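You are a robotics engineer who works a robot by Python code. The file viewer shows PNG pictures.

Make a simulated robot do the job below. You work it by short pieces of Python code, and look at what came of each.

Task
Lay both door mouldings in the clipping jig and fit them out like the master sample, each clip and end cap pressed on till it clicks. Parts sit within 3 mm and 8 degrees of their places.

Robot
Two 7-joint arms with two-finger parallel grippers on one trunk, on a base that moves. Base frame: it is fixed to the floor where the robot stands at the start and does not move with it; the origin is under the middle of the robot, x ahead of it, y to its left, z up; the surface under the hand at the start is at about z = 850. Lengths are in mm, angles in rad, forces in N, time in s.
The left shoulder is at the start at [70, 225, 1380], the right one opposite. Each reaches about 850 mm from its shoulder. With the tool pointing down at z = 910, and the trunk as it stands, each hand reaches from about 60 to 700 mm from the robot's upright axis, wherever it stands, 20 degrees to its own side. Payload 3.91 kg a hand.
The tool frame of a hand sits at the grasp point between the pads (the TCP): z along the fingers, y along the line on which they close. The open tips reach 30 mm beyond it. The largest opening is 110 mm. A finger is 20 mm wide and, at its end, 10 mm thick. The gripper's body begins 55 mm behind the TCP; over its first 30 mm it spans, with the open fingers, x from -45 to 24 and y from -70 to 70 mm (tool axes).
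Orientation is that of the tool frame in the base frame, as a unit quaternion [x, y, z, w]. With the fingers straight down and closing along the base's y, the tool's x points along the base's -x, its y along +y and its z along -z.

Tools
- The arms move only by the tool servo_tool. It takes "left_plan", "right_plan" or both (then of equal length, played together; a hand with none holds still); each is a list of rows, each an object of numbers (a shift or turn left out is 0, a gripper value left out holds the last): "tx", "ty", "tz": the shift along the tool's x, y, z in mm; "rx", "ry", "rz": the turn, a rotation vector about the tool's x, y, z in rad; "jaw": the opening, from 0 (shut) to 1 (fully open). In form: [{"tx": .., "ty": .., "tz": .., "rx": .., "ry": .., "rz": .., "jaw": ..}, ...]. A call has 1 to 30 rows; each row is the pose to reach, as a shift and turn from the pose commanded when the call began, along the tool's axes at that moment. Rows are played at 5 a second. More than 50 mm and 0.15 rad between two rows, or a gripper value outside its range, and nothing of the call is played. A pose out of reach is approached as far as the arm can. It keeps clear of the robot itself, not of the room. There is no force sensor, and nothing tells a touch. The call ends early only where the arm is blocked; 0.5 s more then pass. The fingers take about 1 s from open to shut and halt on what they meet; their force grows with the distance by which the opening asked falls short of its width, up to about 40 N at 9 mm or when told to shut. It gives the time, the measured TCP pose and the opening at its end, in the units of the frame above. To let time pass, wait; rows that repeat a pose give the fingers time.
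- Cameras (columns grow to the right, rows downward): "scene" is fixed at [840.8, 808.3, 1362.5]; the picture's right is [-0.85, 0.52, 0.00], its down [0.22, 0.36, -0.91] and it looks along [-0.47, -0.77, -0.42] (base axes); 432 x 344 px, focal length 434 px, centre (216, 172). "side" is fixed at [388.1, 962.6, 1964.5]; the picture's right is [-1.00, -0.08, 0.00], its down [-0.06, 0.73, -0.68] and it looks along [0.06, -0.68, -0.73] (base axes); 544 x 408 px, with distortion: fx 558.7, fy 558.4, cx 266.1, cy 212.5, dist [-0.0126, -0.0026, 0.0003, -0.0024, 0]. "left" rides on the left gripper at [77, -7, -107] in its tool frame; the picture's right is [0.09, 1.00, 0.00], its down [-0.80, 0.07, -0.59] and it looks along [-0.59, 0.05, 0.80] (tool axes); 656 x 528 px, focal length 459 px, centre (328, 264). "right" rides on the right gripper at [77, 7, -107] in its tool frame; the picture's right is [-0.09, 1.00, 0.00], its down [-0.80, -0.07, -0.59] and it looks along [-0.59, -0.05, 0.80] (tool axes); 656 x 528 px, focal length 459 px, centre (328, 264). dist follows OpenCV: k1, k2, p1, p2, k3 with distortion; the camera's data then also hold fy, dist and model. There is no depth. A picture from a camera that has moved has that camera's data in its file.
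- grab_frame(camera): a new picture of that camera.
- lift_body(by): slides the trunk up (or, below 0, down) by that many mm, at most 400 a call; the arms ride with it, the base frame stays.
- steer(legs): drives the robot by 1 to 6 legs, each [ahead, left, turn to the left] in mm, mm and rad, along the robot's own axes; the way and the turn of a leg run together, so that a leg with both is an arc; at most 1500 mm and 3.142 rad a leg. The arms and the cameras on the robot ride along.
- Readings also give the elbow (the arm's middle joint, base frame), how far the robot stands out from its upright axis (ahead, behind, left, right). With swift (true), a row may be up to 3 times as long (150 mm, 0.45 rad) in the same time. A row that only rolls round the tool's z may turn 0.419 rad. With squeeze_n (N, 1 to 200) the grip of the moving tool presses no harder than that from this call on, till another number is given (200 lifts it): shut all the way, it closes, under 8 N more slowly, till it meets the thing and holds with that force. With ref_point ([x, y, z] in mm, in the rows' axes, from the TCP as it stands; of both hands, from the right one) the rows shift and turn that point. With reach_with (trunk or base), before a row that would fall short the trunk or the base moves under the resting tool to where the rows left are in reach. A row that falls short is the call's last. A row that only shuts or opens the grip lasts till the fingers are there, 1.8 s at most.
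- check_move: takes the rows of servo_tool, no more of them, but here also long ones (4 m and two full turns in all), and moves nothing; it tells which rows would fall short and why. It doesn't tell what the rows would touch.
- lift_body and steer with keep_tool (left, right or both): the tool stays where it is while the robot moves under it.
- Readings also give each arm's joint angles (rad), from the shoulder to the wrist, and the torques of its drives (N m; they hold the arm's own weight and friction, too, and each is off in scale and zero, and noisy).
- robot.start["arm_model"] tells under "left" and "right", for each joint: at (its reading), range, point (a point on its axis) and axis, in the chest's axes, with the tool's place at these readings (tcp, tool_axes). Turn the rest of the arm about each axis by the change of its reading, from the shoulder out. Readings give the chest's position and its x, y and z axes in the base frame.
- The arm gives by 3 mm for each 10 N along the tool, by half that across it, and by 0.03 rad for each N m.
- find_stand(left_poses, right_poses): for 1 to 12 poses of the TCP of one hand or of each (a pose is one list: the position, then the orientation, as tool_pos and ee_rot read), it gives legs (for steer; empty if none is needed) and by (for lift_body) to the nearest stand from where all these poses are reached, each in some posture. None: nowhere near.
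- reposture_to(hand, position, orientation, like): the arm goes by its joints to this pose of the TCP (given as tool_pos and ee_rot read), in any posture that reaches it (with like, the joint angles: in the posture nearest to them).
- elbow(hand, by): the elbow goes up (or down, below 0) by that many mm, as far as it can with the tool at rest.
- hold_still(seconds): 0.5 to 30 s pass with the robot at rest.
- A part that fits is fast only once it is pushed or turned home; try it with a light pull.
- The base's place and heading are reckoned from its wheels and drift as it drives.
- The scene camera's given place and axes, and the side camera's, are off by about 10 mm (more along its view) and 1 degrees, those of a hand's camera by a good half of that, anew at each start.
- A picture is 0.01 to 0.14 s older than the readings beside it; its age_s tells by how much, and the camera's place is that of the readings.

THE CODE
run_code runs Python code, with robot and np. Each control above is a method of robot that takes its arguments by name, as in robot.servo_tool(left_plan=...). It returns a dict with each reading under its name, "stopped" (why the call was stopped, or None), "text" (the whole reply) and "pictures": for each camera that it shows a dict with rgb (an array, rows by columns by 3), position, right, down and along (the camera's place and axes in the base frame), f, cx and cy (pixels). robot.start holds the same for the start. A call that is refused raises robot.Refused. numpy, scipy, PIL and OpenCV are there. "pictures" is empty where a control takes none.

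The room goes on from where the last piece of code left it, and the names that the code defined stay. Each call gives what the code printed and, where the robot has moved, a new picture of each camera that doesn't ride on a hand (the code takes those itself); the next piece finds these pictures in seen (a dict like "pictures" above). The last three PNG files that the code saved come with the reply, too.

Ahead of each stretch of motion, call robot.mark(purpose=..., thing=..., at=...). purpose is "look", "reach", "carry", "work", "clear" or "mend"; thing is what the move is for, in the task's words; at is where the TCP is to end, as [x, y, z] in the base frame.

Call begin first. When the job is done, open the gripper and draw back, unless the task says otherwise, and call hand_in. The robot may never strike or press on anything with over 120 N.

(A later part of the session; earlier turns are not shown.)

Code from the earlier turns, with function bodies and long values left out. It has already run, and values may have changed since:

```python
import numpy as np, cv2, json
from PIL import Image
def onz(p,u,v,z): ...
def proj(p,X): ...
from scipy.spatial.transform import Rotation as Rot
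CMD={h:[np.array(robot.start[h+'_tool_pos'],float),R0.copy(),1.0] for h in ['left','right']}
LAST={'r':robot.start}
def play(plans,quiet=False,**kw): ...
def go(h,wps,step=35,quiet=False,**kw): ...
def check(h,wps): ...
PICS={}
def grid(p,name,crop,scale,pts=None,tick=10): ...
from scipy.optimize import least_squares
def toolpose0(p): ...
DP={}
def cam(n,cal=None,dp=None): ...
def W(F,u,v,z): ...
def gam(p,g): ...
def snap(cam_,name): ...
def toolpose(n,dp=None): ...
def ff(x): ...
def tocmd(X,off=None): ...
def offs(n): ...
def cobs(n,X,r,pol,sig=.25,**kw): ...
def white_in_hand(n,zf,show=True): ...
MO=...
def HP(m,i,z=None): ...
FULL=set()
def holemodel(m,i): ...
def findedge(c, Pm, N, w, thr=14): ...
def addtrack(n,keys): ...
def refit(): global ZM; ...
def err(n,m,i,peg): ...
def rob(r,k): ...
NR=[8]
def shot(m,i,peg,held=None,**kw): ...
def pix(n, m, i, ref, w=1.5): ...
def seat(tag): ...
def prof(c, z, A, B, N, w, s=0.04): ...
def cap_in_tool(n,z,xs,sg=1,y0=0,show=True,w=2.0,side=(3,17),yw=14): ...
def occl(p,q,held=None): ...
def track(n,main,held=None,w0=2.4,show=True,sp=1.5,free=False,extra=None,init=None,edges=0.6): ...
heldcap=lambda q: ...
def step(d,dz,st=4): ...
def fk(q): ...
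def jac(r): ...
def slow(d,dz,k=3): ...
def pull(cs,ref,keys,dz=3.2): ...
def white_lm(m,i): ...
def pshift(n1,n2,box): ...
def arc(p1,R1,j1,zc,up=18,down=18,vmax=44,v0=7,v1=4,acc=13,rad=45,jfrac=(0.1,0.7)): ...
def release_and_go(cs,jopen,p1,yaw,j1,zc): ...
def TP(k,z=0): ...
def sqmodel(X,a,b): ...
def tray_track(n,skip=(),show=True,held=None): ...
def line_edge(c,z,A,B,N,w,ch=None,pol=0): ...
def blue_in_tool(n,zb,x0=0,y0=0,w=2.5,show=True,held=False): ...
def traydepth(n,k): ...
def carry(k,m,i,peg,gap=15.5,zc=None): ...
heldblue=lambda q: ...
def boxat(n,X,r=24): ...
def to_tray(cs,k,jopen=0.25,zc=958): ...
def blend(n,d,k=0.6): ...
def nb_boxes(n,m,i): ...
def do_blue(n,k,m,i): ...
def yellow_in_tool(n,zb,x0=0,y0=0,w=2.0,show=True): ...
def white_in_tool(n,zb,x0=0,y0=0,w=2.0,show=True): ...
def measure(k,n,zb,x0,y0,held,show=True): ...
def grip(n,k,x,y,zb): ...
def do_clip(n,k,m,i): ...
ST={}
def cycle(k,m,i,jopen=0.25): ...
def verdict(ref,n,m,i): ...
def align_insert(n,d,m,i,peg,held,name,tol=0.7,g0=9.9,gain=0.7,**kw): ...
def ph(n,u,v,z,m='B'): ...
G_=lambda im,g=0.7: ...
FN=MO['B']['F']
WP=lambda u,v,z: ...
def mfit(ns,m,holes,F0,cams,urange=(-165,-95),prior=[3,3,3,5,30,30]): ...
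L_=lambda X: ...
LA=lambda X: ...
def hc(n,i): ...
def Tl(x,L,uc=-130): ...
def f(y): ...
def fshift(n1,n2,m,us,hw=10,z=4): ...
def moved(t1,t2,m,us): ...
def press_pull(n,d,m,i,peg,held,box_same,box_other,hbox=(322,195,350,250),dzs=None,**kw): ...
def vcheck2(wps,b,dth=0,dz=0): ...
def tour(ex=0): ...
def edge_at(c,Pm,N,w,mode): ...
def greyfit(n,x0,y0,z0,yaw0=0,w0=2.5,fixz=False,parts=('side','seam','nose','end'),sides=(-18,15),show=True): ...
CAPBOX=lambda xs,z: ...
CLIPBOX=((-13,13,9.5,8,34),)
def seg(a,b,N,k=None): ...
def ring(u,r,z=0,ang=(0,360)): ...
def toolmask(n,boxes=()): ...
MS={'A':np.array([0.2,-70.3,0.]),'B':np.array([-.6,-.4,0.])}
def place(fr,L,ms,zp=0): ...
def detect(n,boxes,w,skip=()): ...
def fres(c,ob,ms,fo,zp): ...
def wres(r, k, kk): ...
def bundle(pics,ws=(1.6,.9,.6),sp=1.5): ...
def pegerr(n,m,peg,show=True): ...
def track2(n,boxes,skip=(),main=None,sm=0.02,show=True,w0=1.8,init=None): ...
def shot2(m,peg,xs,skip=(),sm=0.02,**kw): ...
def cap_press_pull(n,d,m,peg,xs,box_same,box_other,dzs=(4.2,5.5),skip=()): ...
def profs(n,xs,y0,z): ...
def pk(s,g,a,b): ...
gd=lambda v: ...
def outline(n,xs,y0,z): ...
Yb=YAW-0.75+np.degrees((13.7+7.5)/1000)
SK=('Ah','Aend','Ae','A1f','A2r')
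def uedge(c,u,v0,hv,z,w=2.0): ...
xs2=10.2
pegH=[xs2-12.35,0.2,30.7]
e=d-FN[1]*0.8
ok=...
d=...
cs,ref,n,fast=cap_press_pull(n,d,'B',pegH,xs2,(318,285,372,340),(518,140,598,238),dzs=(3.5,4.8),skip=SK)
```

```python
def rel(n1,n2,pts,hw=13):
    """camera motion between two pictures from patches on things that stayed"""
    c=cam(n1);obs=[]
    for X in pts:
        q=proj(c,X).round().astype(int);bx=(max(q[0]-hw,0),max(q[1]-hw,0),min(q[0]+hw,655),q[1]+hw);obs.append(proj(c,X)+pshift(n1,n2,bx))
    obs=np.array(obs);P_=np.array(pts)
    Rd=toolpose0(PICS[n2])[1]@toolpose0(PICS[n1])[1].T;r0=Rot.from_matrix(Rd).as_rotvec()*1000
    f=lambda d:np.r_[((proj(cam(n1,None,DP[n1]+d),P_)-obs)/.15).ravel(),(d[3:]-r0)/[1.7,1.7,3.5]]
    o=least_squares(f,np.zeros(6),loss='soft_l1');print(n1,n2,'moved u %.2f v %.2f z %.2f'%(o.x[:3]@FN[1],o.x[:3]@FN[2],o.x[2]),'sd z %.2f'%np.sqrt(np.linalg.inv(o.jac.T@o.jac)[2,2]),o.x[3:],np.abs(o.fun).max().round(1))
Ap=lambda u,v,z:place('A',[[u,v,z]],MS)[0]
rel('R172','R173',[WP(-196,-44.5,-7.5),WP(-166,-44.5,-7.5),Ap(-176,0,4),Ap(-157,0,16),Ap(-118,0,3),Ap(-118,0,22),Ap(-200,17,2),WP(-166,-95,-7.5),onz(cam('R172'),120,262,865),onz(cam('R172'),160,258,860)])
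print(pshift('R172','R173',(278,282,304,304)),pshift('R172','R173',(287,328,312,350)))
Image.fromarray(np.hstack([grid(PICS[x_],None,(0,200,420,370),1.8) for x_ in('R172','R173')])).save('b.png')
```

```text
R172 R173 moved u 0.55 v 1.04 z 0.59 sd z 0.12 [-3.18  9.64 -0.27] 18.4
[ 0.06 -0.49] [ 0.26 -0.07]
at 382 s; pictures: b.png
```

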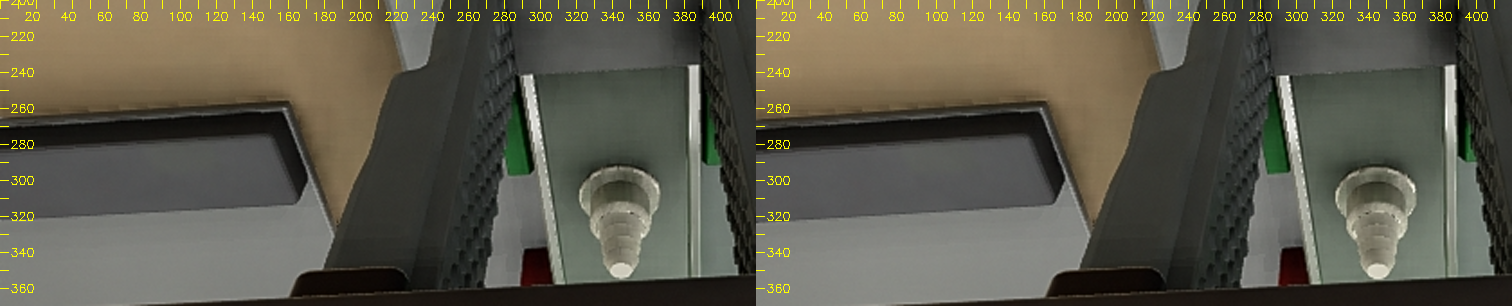

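```python
cs,ref=ST['cs'],ST['ref']
n=pull(cs,ref,[],dz=5.4)
PTS_=[WP(-196,-44.5,-7.5),WP(-166,-44.5,-7.5),Ap(-176,0,4),Ap(-157,0,16),Ap(-118,0,3),Ap(-118,0,22),Ap(-200,17,2),WP(-166,-95,-7.5),onz(cam('R172'),160,258,860),onz(cam('R172'),165,305,865)]
rel('R172',n,PTS_)
print('B1 clip',pshift(ref,n,(318,285,372,340)),'B wall',pshift(ref,n,(281,284,296,304)),'holder',pshift(ref,n,(140,248,175,285)),'cap',pshift(ref,n,(265,110,392,195)))
Image.fromarray(np.hstack([grid(PICS[x_],None,(130,200,420,370),2.6) for x_ in('R172',n)])).save('b.png')
```

```text
pull: rise by readings 3.0 torque1 22.33 w 34.8
R172 R174 moved u 0.55 v 0.71 z 2.94 sd z 0.09 [-9.94 13.34  0.14] 3.2
B1 clip [0.19 0.21] B wall [-0.18 -3.16] holder [ 1.26 -1.73] cap [0.14 0.03]
at 383 s; pictures: scene, side, b.png
```

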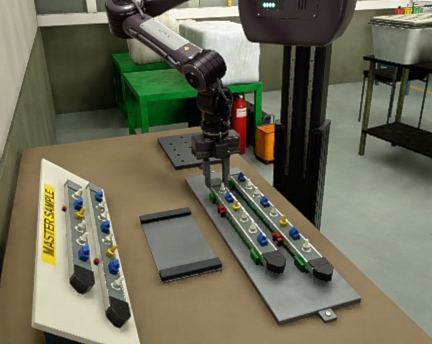

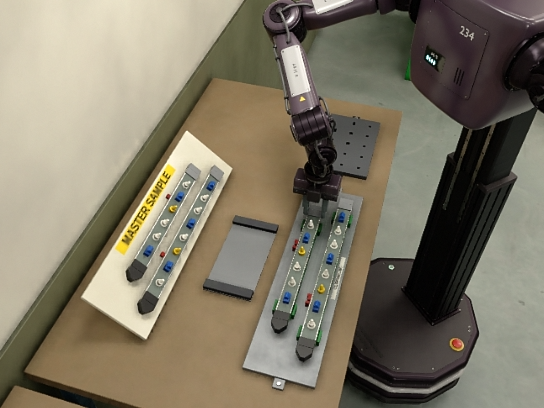

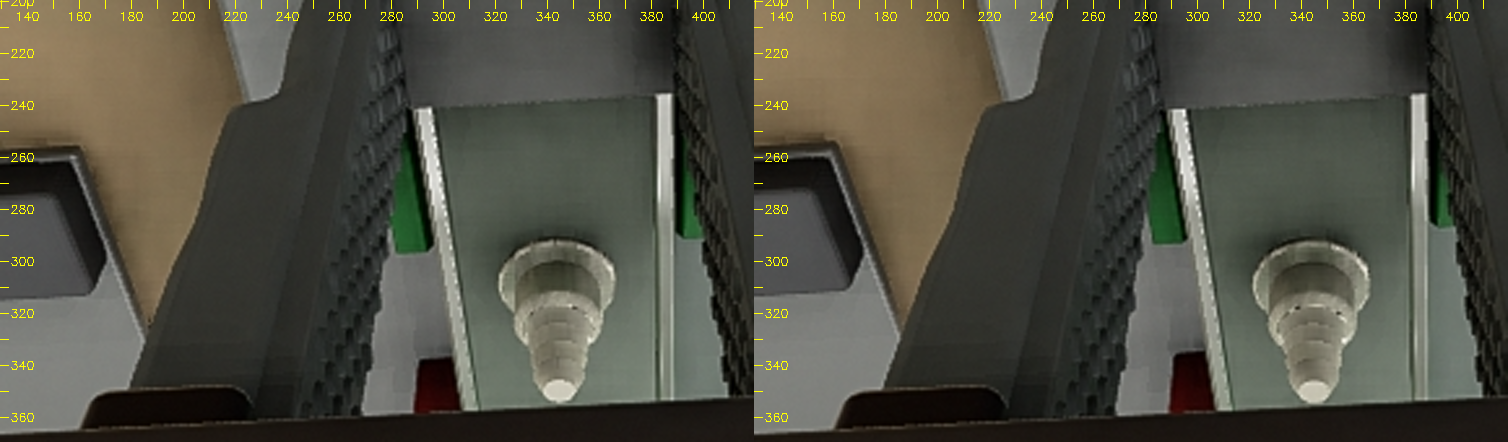

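```python
from scipy.ndimage import map_coordinates as mcoord
Rn=[n for n in PICS if n[0]=='R' and n[1:].isdigit()]
for n in Rn:
    if 38<=int(n[1:])<=71: print(n,PICS[n]['w'],L_(toolpose(n)[0]).round(0),round(offs(n)[0][2],1),end=' | ')
def dense(n1,n2,m,boxes):
    oth='A' if m=='B' else 'B';v0=-70 if oth=='A' else 0;c1=cam(n1);M=toolmask(n1,boxes);M=cv2.dilate(M,np.ones((9,9),np.uint8))
    g=lambda n:cv2.GaussianBlur(PICS[n]['rgb'].astype(np.float32),(0,0),1.0);I1,I2=g(n1),g(n2);bands=[]
    def add(L):
        X=place('J',L.reshape(-1,3),MS)
        if((X-c1['position'])@c1['along']).min()<30: return
        q=proj(c1,X);r=q.round().astype(int)
        if r[:,0].min()<8 or r[:,0].max()>647 or r[:,1].min()<8 or r[:,1].max()>400 or M[r[:,1],r[:,0]].any(): return
        v=np.stack([mcoord(I1[...,k],[q[:,1],q[:,0]],order=1) for k in range(3)],1);v=v-v.mean(0)
        if v.std()>4: bands.append((X,v))
    def box(u0,u1,va,vb,z): a,b=np.meshgrid(np.arange(u0,u1,.7),np.arange(va,vb,.35));add(np.stack([a,b,0*a+z],-1))
    Lo=MO[oth]['U'][-1]+10
    for u in np.arange(-270,270,8.):
        box(u,u+8,46,51.5,-26);box(u,u+8,-112,-106.5,-26)
        if -Lo<u<Lo-8:
            for s in(1,-1): box(u,u+8,v0+s*15.8-2.2,v0+s*15.8+2.2,0)
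    for i,u in enumerate(MO[oth]['U']):
        for uu in np.arange(u-14,u+6,5.): box(uu,uu+5,v0-5,v0+5,0.5)
    for mm,vv,us in(('A',-70,(-196,-166,166,196)),('B',0,(-146,-116,116,146))):
        for u in us:
            for s in(1,-1): box(u-3,u+3,vv+s*24.5-2.5,vv+s*24.5+2.5,-7.5)
    Xs=np.vstack([b[0] for b in bands]);idx=np.r_[0,np.cumsum([len(b[0]) for b in bands])]
    r0=Rot.from_matrix(toolpose0(PICS[n2])[1]@toolpose0(PICS[n1])[1].T).as_rotvec()*1000;t0=toolpose0(PICS[n2])[0]-toolpose0(PICS[n1])[0]
    def f(d):
        q=proj(cam(n1,None,DP.get(n1,np.zeros(6))+d),Xs);v=np.stack([mcoord(I2[...,k],[q[:,1],q[:,0]],order=1) for k in range(3)],1);out=[]
        for (X,v1),a,b in zip(bands,idx[:-1],idx[1:]):
            w=v[a:b]-v[a:b].mean(0);out.append(((w/w.std()-v1/v1.std())).ravel()*2/np.sqrt(b-a)*3)
        return np.concatenate(out+[(d[3:]-r0)/[2.5,2.5,4]])
    J=lambda d:np.stack([(f(d+e)-f(d-e))/(2*e.sum()) for e in np.diag([.1,.1,.1,.5,.5,.5])],1)
    best=min((least_squares(f,np.r_[t0*k,r0],jac=J,loss='soft_l1',f_scale=.15,max_nfev=30) for k in(1,.4)),key=lambda o:o.cost);d=best.x
    return d,t0,len(bands)
print()
for nm,a,b in(('B5','R70','R71'),('A5','R77','R79'),('B4','R85','R86'),('A4','R92','R93'),('B3','R103','R104'),('A3','R110','R111'),('B2','R118','R120'),('A2','R127','R129'),('B1','R142','R143'),('A1','R150','R151'),('A0','R162','R163'),('B0 first','R172','R173'),('B0','R172','R174')):
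    d,t0,k=dense(a,b,nm[0],CAPBOX(11,28) if nm[1]=='0' else CLIPBOX);print(nm,'rise %.2f (readings %.1f) u %.2f v %.2f'%(d[2],t0[2],d[:3]@FN[1],d[:3]@FN[2]),d[3:].round(1),k)
```

```text
R38 28.2 [-401.   28.   32.] 2.5 | R39 12.6 [-399.   26.    8.] 2.6 | R40 12.6 [119. -69.  47.] 1.3 | R41 12.6 [117. -68.  42.] 2.0 | R42 12.6 [118. -68.  42.] 2.7 | R43 12.6 [118. -69.  42.] 2.6 | R44 12.6 [119. -69.  31.] 1.5 | R45 12.6 [119. -69.  31.] 9.6 | R46 12.6 [120. -70.  34.] 1.6 | R47 27.7 [-450.   26.   31.] 0.9 | R48 12.7 [-451.   27.   10.] 2.9 | R49 12.7 [115.   1.  49.] 3.7 | R50 12.7 [115.   2.  42.] 2.8 | R51 12.7 [114.   2.  35.] 4.6 | R52 12.7 [114.   1.  34.] 12.2 | R53 12.7 [115.   2.  34.] 1.2 | R54 12.7 [113.   1.  38.] 2.3 | R55 31.6 [-501.  -23.   33.] 3.3 | R56 14.6 [-500.  -24.    7.] 2.1 | R57 14.6 [ 71. -69.  46.] 1.9 | R58 14.6 [ 70. -70.  42.] 2.9 | R59 14.6 [ 71. -69.  31.] 2.9 | R60 14.6 [ 71. -69.  31.] 10.7 | R61 14.6 [ 69. -69.  34.] 1.5 | R62 27.3 [-450.  -23.   35.] 3.4 | R63 11.2 [-451.  -24.    9.] 2.9 | R64 11.2 [67.  2. 49.] 2.8 | R65 11.2 [67.  2. 43.] 2.5 | R66 11.2 [68.  2. 43.] 2.9 | R67 11.2 [67.  2. 42.] 2.2 | R68 11.2 [68.  1. 43.] 2.9 | R69 11.2 [67.  1. 34.] 3.9 | R70 11.2 [67.  1. 34.] 11.3 | R71 11.2 [67.  1. 36.] 1.1 | 
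B5 rise 2.60 (readings 2.9) u 0.31 v -0.30 [ 3.9 -0.6 -1. ] 63
A5 rise 1.96 (readings 3.7) u 0.06 v -0.27 [-1.6 -1.9 -1.2] 70
B4 rise 2.54 (readings 2.6) u -0.26 v 0.67 [ 3.8  3.2 -0.2] 65
A4 rise 3.30 (readings 4.0) u -0.76 v 1.25 [-5.9  3.6 -0.7] 68
B3 rise 2.56 (readings 2.1) u 0.18 v 0.32 [-3.4  3.4  0.7] 62
A3 rise 3.81 (readings 3.2) u 0.68 v -1.34 [-3.4  4.4 -1.9] 72
B2 rise 5.51 (readings 5.8) u -0.83 v 0.69 [-6.4  2.2  0.2] 66
A2 rise 3.13 (readings 2.7) u 0.95 v 0.18 [-2.2  3.6 -0.2] 70
B1 rise 2.63 (readings 2.6) u 0.21 v 0.01 [ 0.1  1.5 -0.5] 69
A1 rise 2.34 (readings 3.3) u 0.33 v -0.30 [-0.4  2.5 -0.3] 55
A0 rise 2.80 (readings 3.9) u 0.21 v 0.29 [-3.3  3.3  0.8] 23
B0 first rise 0.65 (readings 2.2) u 0.54 v 1.12 [-2.1 10.5  0.4] 56
B0 rise 3.03 (readings 3.0) u 0.48 v 0.67 [-7.4 11.5 -1.1] 56
at 383 s; pictures: none, as the robot has not moved
```

```python
for n in Rn:
    if 5<=int(n[1:])<=14: print(n,PICS[n]['w'],L_(toolpose(n)[0]).round(0),round(offs(n)[0][2],1),end=' | ')
print()
BLK=((-45,12,18.2,27,44),)
def same(a,b,m,i):
    return pshift(a,b,boxat(a,HP(m,i)))
for nm,a,b,bx,j in(('A7','R45','R46',CLIPBOX,6),('B6','R52','R54',CLIPBOX,5),('A6','R60','R61',CLIPBOX,5),('A9','R27','R28',BLK,8),('B7','R36','R37',BLK,6),('A8','R13','R14',CLIPBOX,7)):
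    try:
        d,t0,k=dense(a,b,nm[0],bx);print(nm,'rise %.2f (readings %.1f) u %.2f v %.2f'%(d[2],t0[2],d[:3]@FN[1],d[:3]@FN[2]),d[3:].round(1),k,'same moulding px',same(a,b,nm[0],j),'if left behind',(proj(cam(a,None,DP.get(a,np.zeros(6))+[0,0,d[2],0,0,0]),HP(nm[0],j))-proj(cam(a),HP(nm[0],j))).round(1))
    except Exception as e: print(nm,'ERR',e)
```

```text
R5 10.8 [-402.  -24.   11.] 2.5 | R6 10.7 [-401.  -23.   56.] 3.1 | R7 10.8 [163. -67.  58.] 1.1 | R8 10.8 [165. -70.  48.] 2.0 | R9 10.8 [163. -69.  44.] 2.5 | R10 10.8 [163. -69.  36.] 3.2 | R11 10.9 [163. -69.  35.] 10.6 | R12 10.8 [164. -69.  36.] 1.3 | R13 10.8 [164. -68.  38.] 1.8 | R14 27.2 [160. -67.  76.] 2.0 | 
A7 rise 2.03 (readings 2.8) u 0.68 v 0.17 [1.9 0.4 0.2] 64 same moulding px [ 0.04 -0.16] if left behind [ 0.1 -1.7]
B6 rise 3.38 (readings 3.5) u -0.45 v 0.08 [ 7.1 -0.3 -1. ] 66 same moulding px [-0.09 -0.23] if left behind [ 0.  -2.9]
A6 rise 2.22 (readings 2.6) u -0.47 v -0.22 [2.3 0.8 0.8] 66 same moulding px [-0.01 -0.02] if left behind [ 0.1 -1.9]
A9 rise 0.81 (readings 1.2) u -0.25 v 0.22 [ 9.6  2.9 -1.7] 38 same moulding px [-1.15 -2.66] if left behind [-0.9 -1.2]
B7 rise 1.09 (readings 2.8) u -0.43 v -0.14 [12.9 -2.4  3.4] 33 same moulding px [ 1.49 -0.92] if left behind [2.8 0.5]
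A8 rise 37.83 (readings 38.5) u -3.78 v 1.00 [-2.1 -4.3  0.1] 58 same moulding px [  8.82 -20.94] if left behind [  0.7 -25.2]
at 383 s; pictures: none, as the robot has not moved
```

```python
def dense_same(n1,n2,m,boxes):
    v0=-70 if m=='A' else 0;c1=cam(n1);M=cv2.dilate(toolmask(n1,boxes),np.ones((9,9),np.uint8))
    g=lambda n:cv2.GaussianBlur(PICS[n]['rgb'].astype(np.float32),(0,0),1.0);I1,I2=g(n1),g(n2);bands=[]
    def box(u0,u1,va,vb,z):
        a,b=np.meshgrid(np.arange(u0,u1,.5),np.arange(va,vb,.35));X=place('J',np.stack([a,b,0*a+z],-1).reshape(-1,3),MS)
        if((X-c1['position'])@c1['along']).min()<30: return
        q=proj(c1,X);r=q.round().astype(int)
        if r[:,0].min()<8 or r[:,0].max()>647 or r[:,1].min()<8 or r[:,1].max()>400 or M[r[:,1],r[:,0]].any(): return
        v=np.stack([mcoord(I1[...,k],[q[:,1],q[:,0]],order=1) for k in range(3)],1);v=v-v.mean(0)
        if v.std()>4: bands.append((X,v))
    Lo=MO[m]['U'][-1]
    for u in np.arange(-Lo,Lo,4.):
        for s in(1,-1): box(u,u+4,v0+s*15.3-2,v0+s*15.3+2,0)
    for u in MO[m]['U'][:-1]:
        for uu in np.arange(u-12,u+(0 if m=='A' and u>160 else 8),4.): box(uu,uu+4,v0-5,v0+5,0.5)
    Xs=np.vstack([b[0] for b in bands]);idx=np.r_[0,np.cumsum([len(b[0]) for b in bands])]
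    dj=dense(n1,n2,m,boxes)[0]
    def f(d):
        q=proj(cam(n1,None,DP.get(n1,np.zeros(6))+d),Xs);v=np.stack([mcoord(I2[...,k],[q[:,1],q[:,0]],order=1) for k in range(3)],1);out=[]
        for (X,v1),a,b in zip(bands,idx[:-1],idx[1:]):
            w=v[a:b]-v[a:b].mean(0);out.append(((w/w.std()-v1/v1.std())).ravel()*6/np.sqrt(b-a))
        return np.concatenate(out+[(d[3:]-dj[3:])/[4,4,4]])
    J=lambda d:np.stack([(f(d+e)-f(d-e))/(2*e.sum()) for e in np.diag([.1,.1,.1,.5,.5,.5])],1)
    d=least_squares(f,dj*[.5,.5,.5,1,1,1],jac=J,loss='soft_l1',f_scale=.15,max_nfev=40).x
    t,R=toolpose(n1);at=lambda d:d[:3]+np.cross(d[3:]/1000,R@[0,0,30.5])
    print(m,n1,n2,'at the cap: vs jig',at(dj).round(2),dj[3:].round(1),'vs own moulding',at(d).round(2),d[3:].round(1),len(bands))
dense_same('R27','R28','A',BLK);dense_same('R36','R37','B',BLK);dense_same('R26','R27','A',BLK);dense_same('R35','R36','B',BLK);dense_same('R11','R13','A',CLIPBOX)
Image.fromarray(np.vstack([np.hstack([grid(gam(PICS[x_],.8),None,(130,0,630,300),1.5) for x_ in p_]) for p_ in(('R27','R28'),('R36','R37'))])).save('b.png')
```

```text
A R27 R28 at the cap: vs jig [ 0.08 -0.    0.81] [ 9.6  2.9 -1.7] vs own moulding [-0.21  0.64 -0.78] [10.1 16.  -1.9] 54
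B R36 R37 at the cap: vs jig [-0.15 -0.    1.09] [12.9 -2.4  3.4] vs own moulding [0.25 0.6  0.87] [12.8 -2.4  3.6] 3
A R26 R27 at the cap: vs jig [ 0.01 -0.27 -1.12] [ 3.4 -3.6 -1.3] vs own moulding [ 0.02 -0.26 -0.7 ] [ 0.2 -7.7 -0.4] 55
B R35 R36 at the cap: vs jig [ 0.06 -0.3  -1.53] [-2.8 -0.8 -1.8] vs own moulding [ 0.1  -0.25 -1.69] [-3.2 -0.7 -1.4] 4
A R11 R13 at the cap: vs jig [ 1.17 -0.26  3.69] [2.7 2.2 1.3] vs own moulding [ 0.01  0.12 -0.26] [6.7 0.5 5.8] 28
at 383 s; pictures: b.png
```

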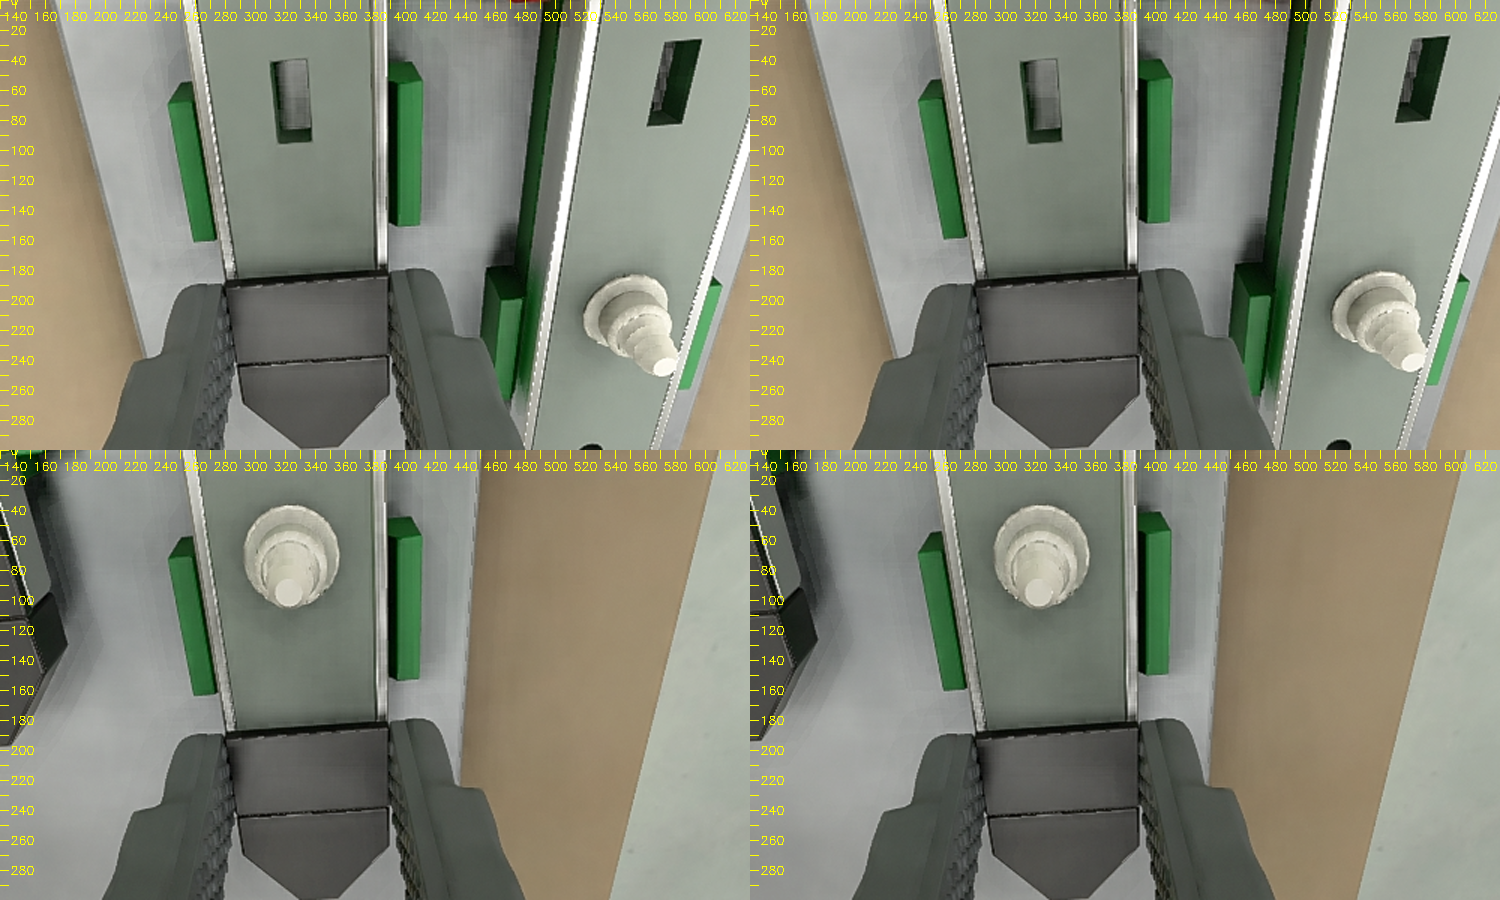

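```python
dense_same('R27','R28','B',BLK);dense_same('R36','R37','A',BLK);dense_same('R26','R27','B',BLK);dense_same('R35','R36','A',BLK)
for a,b,bs,bw in(('R27','R28',(305,35,345,100),(388,135,418,160)),('R36','R37',(288,32,360,110),(388,138,418,162))):
    print(a,b,'own moulding',pshift(a,b,bs),'wall beside it',pshift(a,b,bw),'left wall',pshift(a,b,(250,150,274,172)),'cap',pshift(a,b,(285,225,392,290)))
```

```text
B R27 R28 at the cap: vs jig [0.08 0.28 0.96] [ 3.3  3.6 -0. ] vs own moulding [0.01 0.   0.05] [1.7 3.6 0.2] 21
A R36 R37 at the cap: vs jig [0.05 0.68 1.2 ] [ 4.2 -0.1  1.2] vs own moulding [ 0.02  0.02 -0.03] [ 0.2  4.3 -0. ] 21
B R26 R27 at the cap: vs jig [-0.03 -0.13 -1.14] [ 2.2 -4.  -0.8] vs own moulding [-0.29 -0.69 -0.3 ] [24.5 -4.7  4. ] 23
A R35 R36 at the cap: vs jig [ 0.03 -0.27 -1.54] [-2.5 -1.2 -1.2] vs own moulding [ 0.17 -0.42 -2.42] [-23.9  -0.6  -5.3] 21
R27 R28 own moulding [ 0.14 -0.01] wall beside it [-0.08 -2.1 ] left wall [-0.08 -1.94] cap [-0.    0.02]
R36 R37 own moulding [-0.01 -0.04] wall beside it [-0.12 -3.47] left wall [-0.36 -3.39] cap [0.02 0.01]
at 383 s; pictures: none, as the robot has not moved
```

```python
cs=ST['cs'];Xe=W(FN,-250,10,1040);g=tocmd(Xe,np.array([-5,0,2.5]))
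check('right',[(cs+[0,0,30],Yb),(g,Yb)])
robot.mark(purpose='clear',thing='grey end cap',at=Xe.tolist())
go('right',[(cs+[0,0,-1.5],None,None,3),(cs+[0,0,-1.5],None,0.43)],quiet=True)
NR[0]+=1;n='R%d'%NR[0];snap('right',n);SKE=SK;DP[n]=DP['R172']*[1,1,0,0,0,0];track2(n,CAPBOX(xs2,27.7),SK,main='B',sm=.5)
grid(gam(PICS[n],.8),'a.png',(130,0,656,380),2.4)
p0=CMD['right'][0].copy();h=g-p0
rows=[(p0+[0,0,z]+np.r_[h[:2]*f,0],CMD['right'][1],j) for z,f,j in((7,0,.45),(22,0,.5),(45,.08,.62),(72,.3,.78),(96,.58,.92),(h[2]-8,.84,1.),(h[2]-1.5,.97,1.),(h[2],1,1.))]
r=play({'right':rows})
NR[0]+=1;n='R%d'%NR[0];snap('right',n)
snap('side','Sf');snap('scene','Cf')
for m,us in(('B',(-100,30)),('B',(30,140)),('A',(-150,30)),('A',(30,190))): print(m,us,'vs seated before',moved('152','f',m,us)[0])
grid(gam(PICS[n],.8),'b.png',(100,0,656,380),2.4)
```

```text
every row is in reach
R175 dp [-0.62 -0.87  0.16 -1.01  1.12 -1.75] sh [0.09 0.13] sd [0.07 0.09 0.1 ] plL:18:-0.07 plR:17:-0.02 Aw+1o:14:-0.14 Aw+1r:5:0.05 Aw+1f:5:0.07 Aw-1o:14:-0.14 Aw-1r:3:-0.09 Aw-1f:3:0.36 Bw+1o:11:0.04 Bw+1r:5:-0.04 Bw+1f:3:0.10 Be+1:17:-0.12 Bw-1o:13:0.04 Bw-1r:5:0.18 Bw-1f:5:-0.01 Be-1:17:-0.31 B1r:15:0.02
right t=386.1 cmd [ 331.48 -121.16 1037.5 ] meas-cmd [-4.38 -0.04  0.9 ] rot mrad [-8.14  3.69 -3.59] w 109.6 stopped: None
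B (-100, 30) vs seated before [-0.03  0.07 -0.13]
B (30, 140) vs seated before [ 0.04 -0.12  0.14]
A (-150, 30) vs seated before [-0.75  0.11  0.05]
A (30, 190) vs seated before [-0.55  0.28  0.15]
at 386 s; pictures: scene, side, a.png, b.png
```

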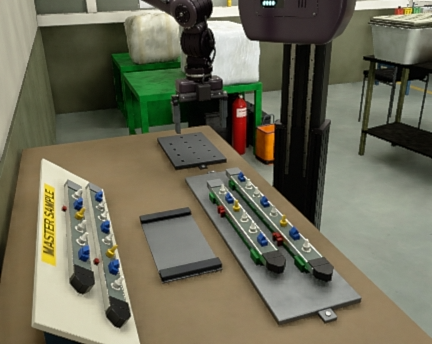

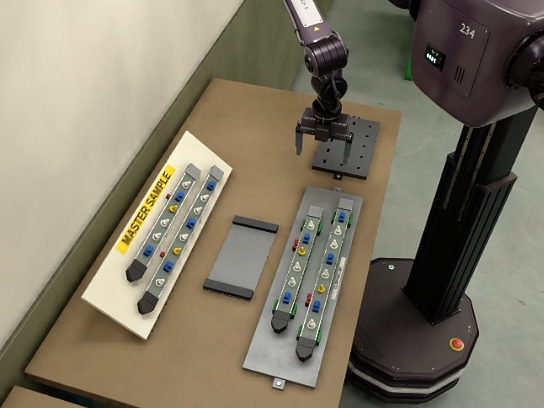

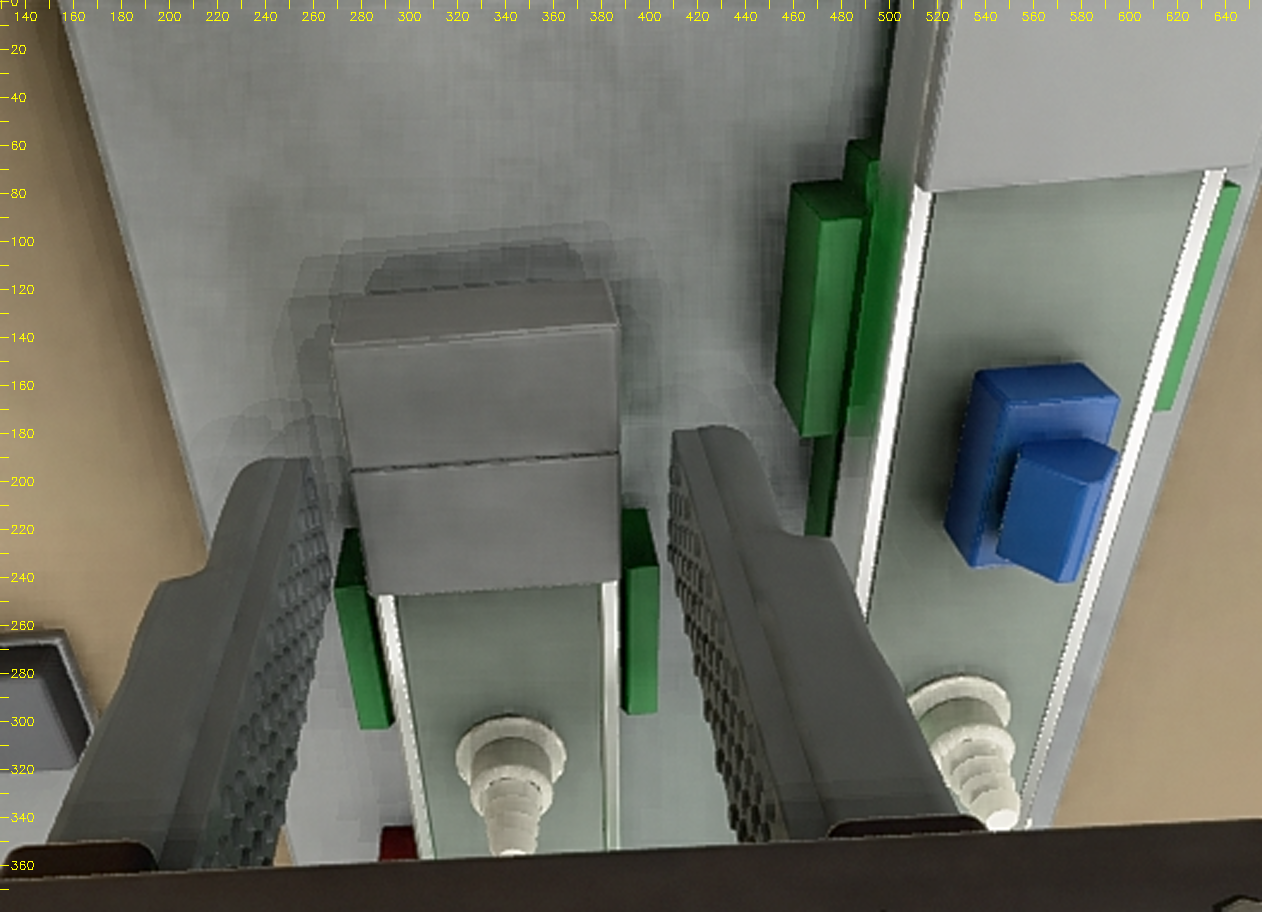

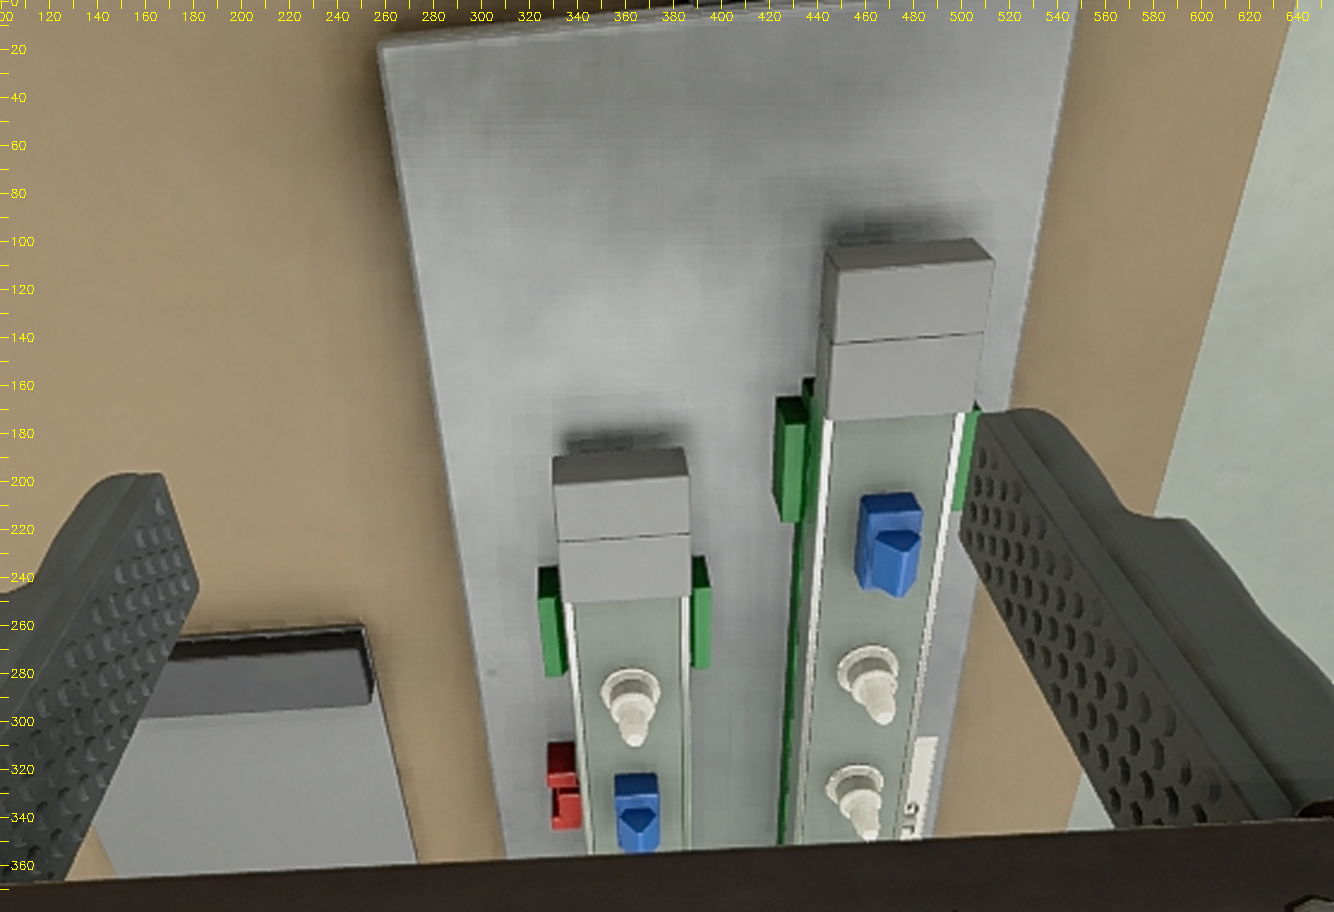

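```python
Image.fromarray(np.hstack([grid(PICS['Sf'],None,(105,150,235,330),5),grid(PICS['Sf'],None,(255,188,385,368),5)])).save('a.png')
s0=[k for k in PICS if k[0]=='S'][0];c0=[k for k in PICS if k[0]=='C'][0]
pad=lambda im:np.pad(im,((0,0),(0,544-im.shape[1]),(0,0)))
Image.fromarray(np.vstack([np.hstack([PICS[s0]['rgb'],PICS['Sf']['rgb']]),np.hstack([pad(PICS[c0]['rgb']),pad(PICS['Cf']['rgb'])])])).save('b.png')
print(s0,c0,LAST['r']['left_grip_width'],LAST['r']['right_grip_width'],LAST['r']['left_tool_pos'],LAST['r']['right_tool_pos'])
for m,us in(('B',(100,195)),('A',(150,245))): print(m,'black cap end vs earlier',moved('62','f',m,us)[0])
```

```text
S0 C0 51.8 109.6 [-170.1, 405.3, 1061.9] [327.1, -121.2, 1038.4]
B black cap end vs earlier [-0.62 -0.78 -0.11]
A black cap end vs earlier [-1.02 -0.08 -0.1 ]
at 386 s; pictures: a.png, b.png
```

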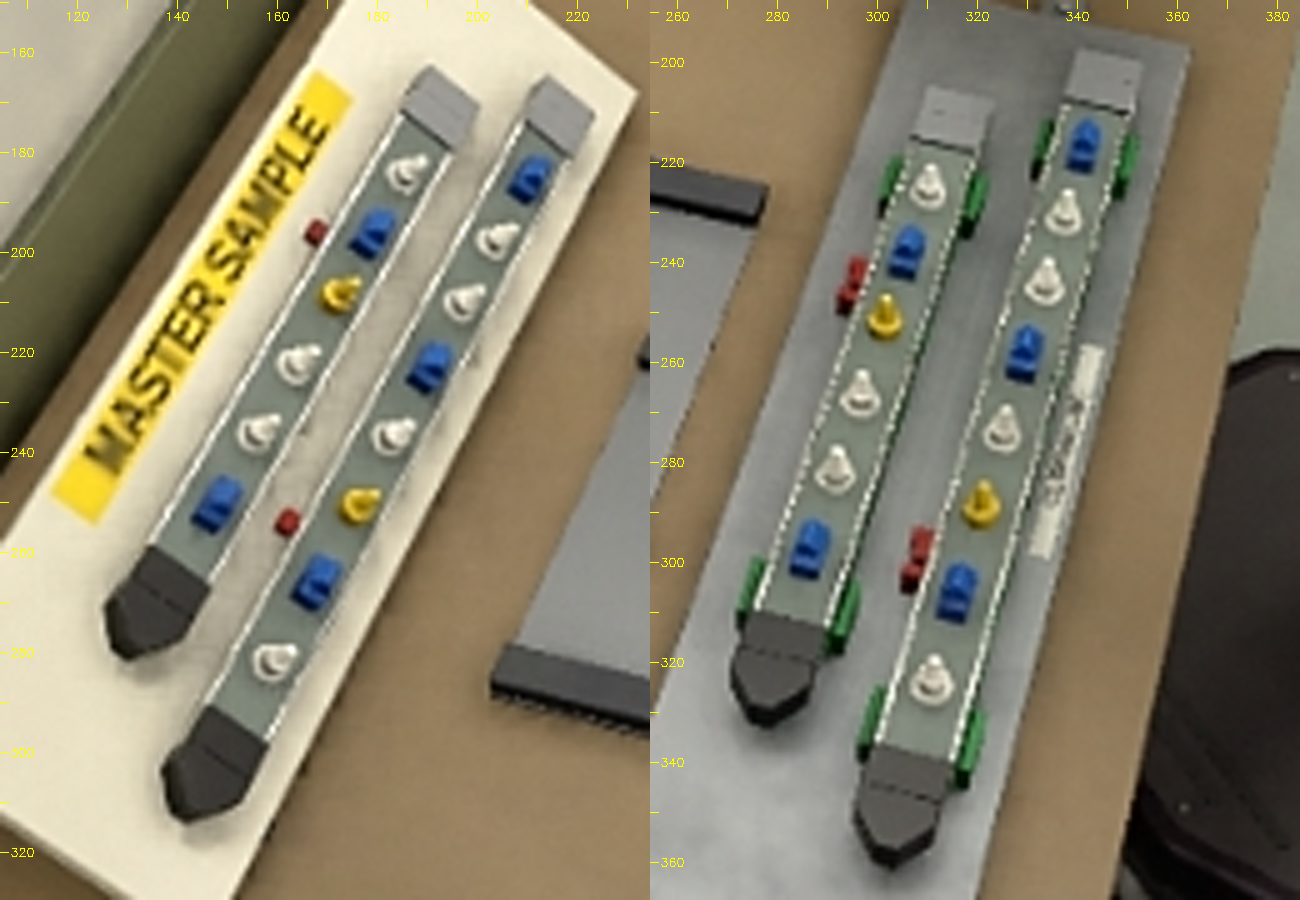

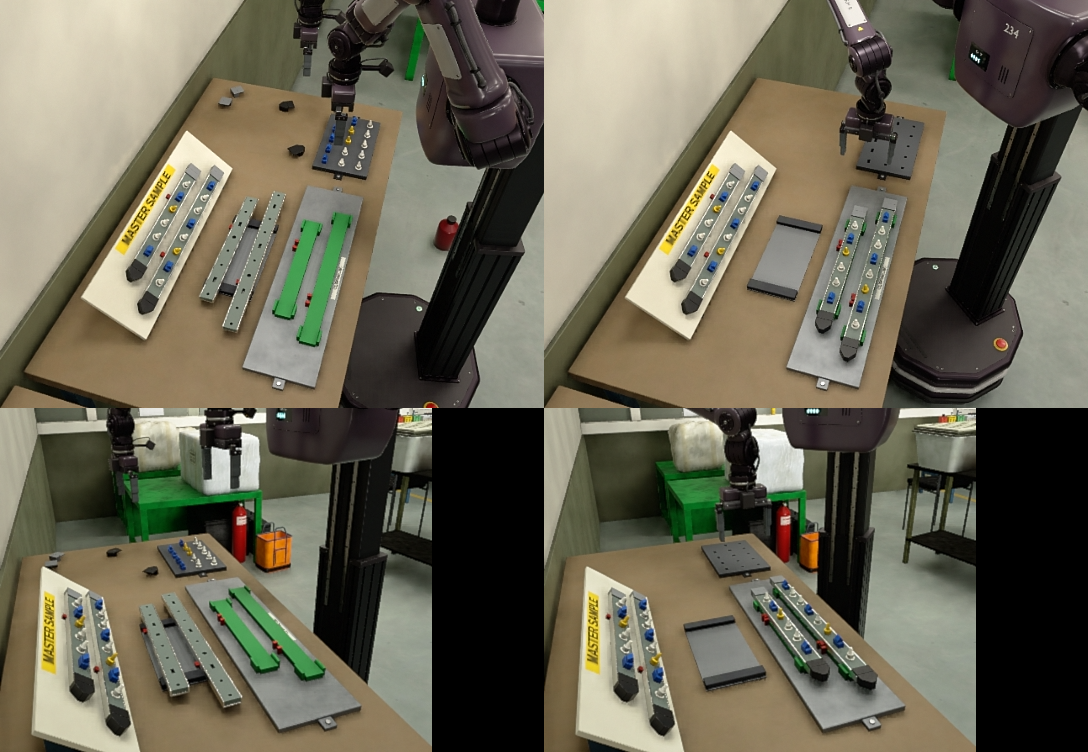

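Request:
hand_in()

```text
Handed in.
```

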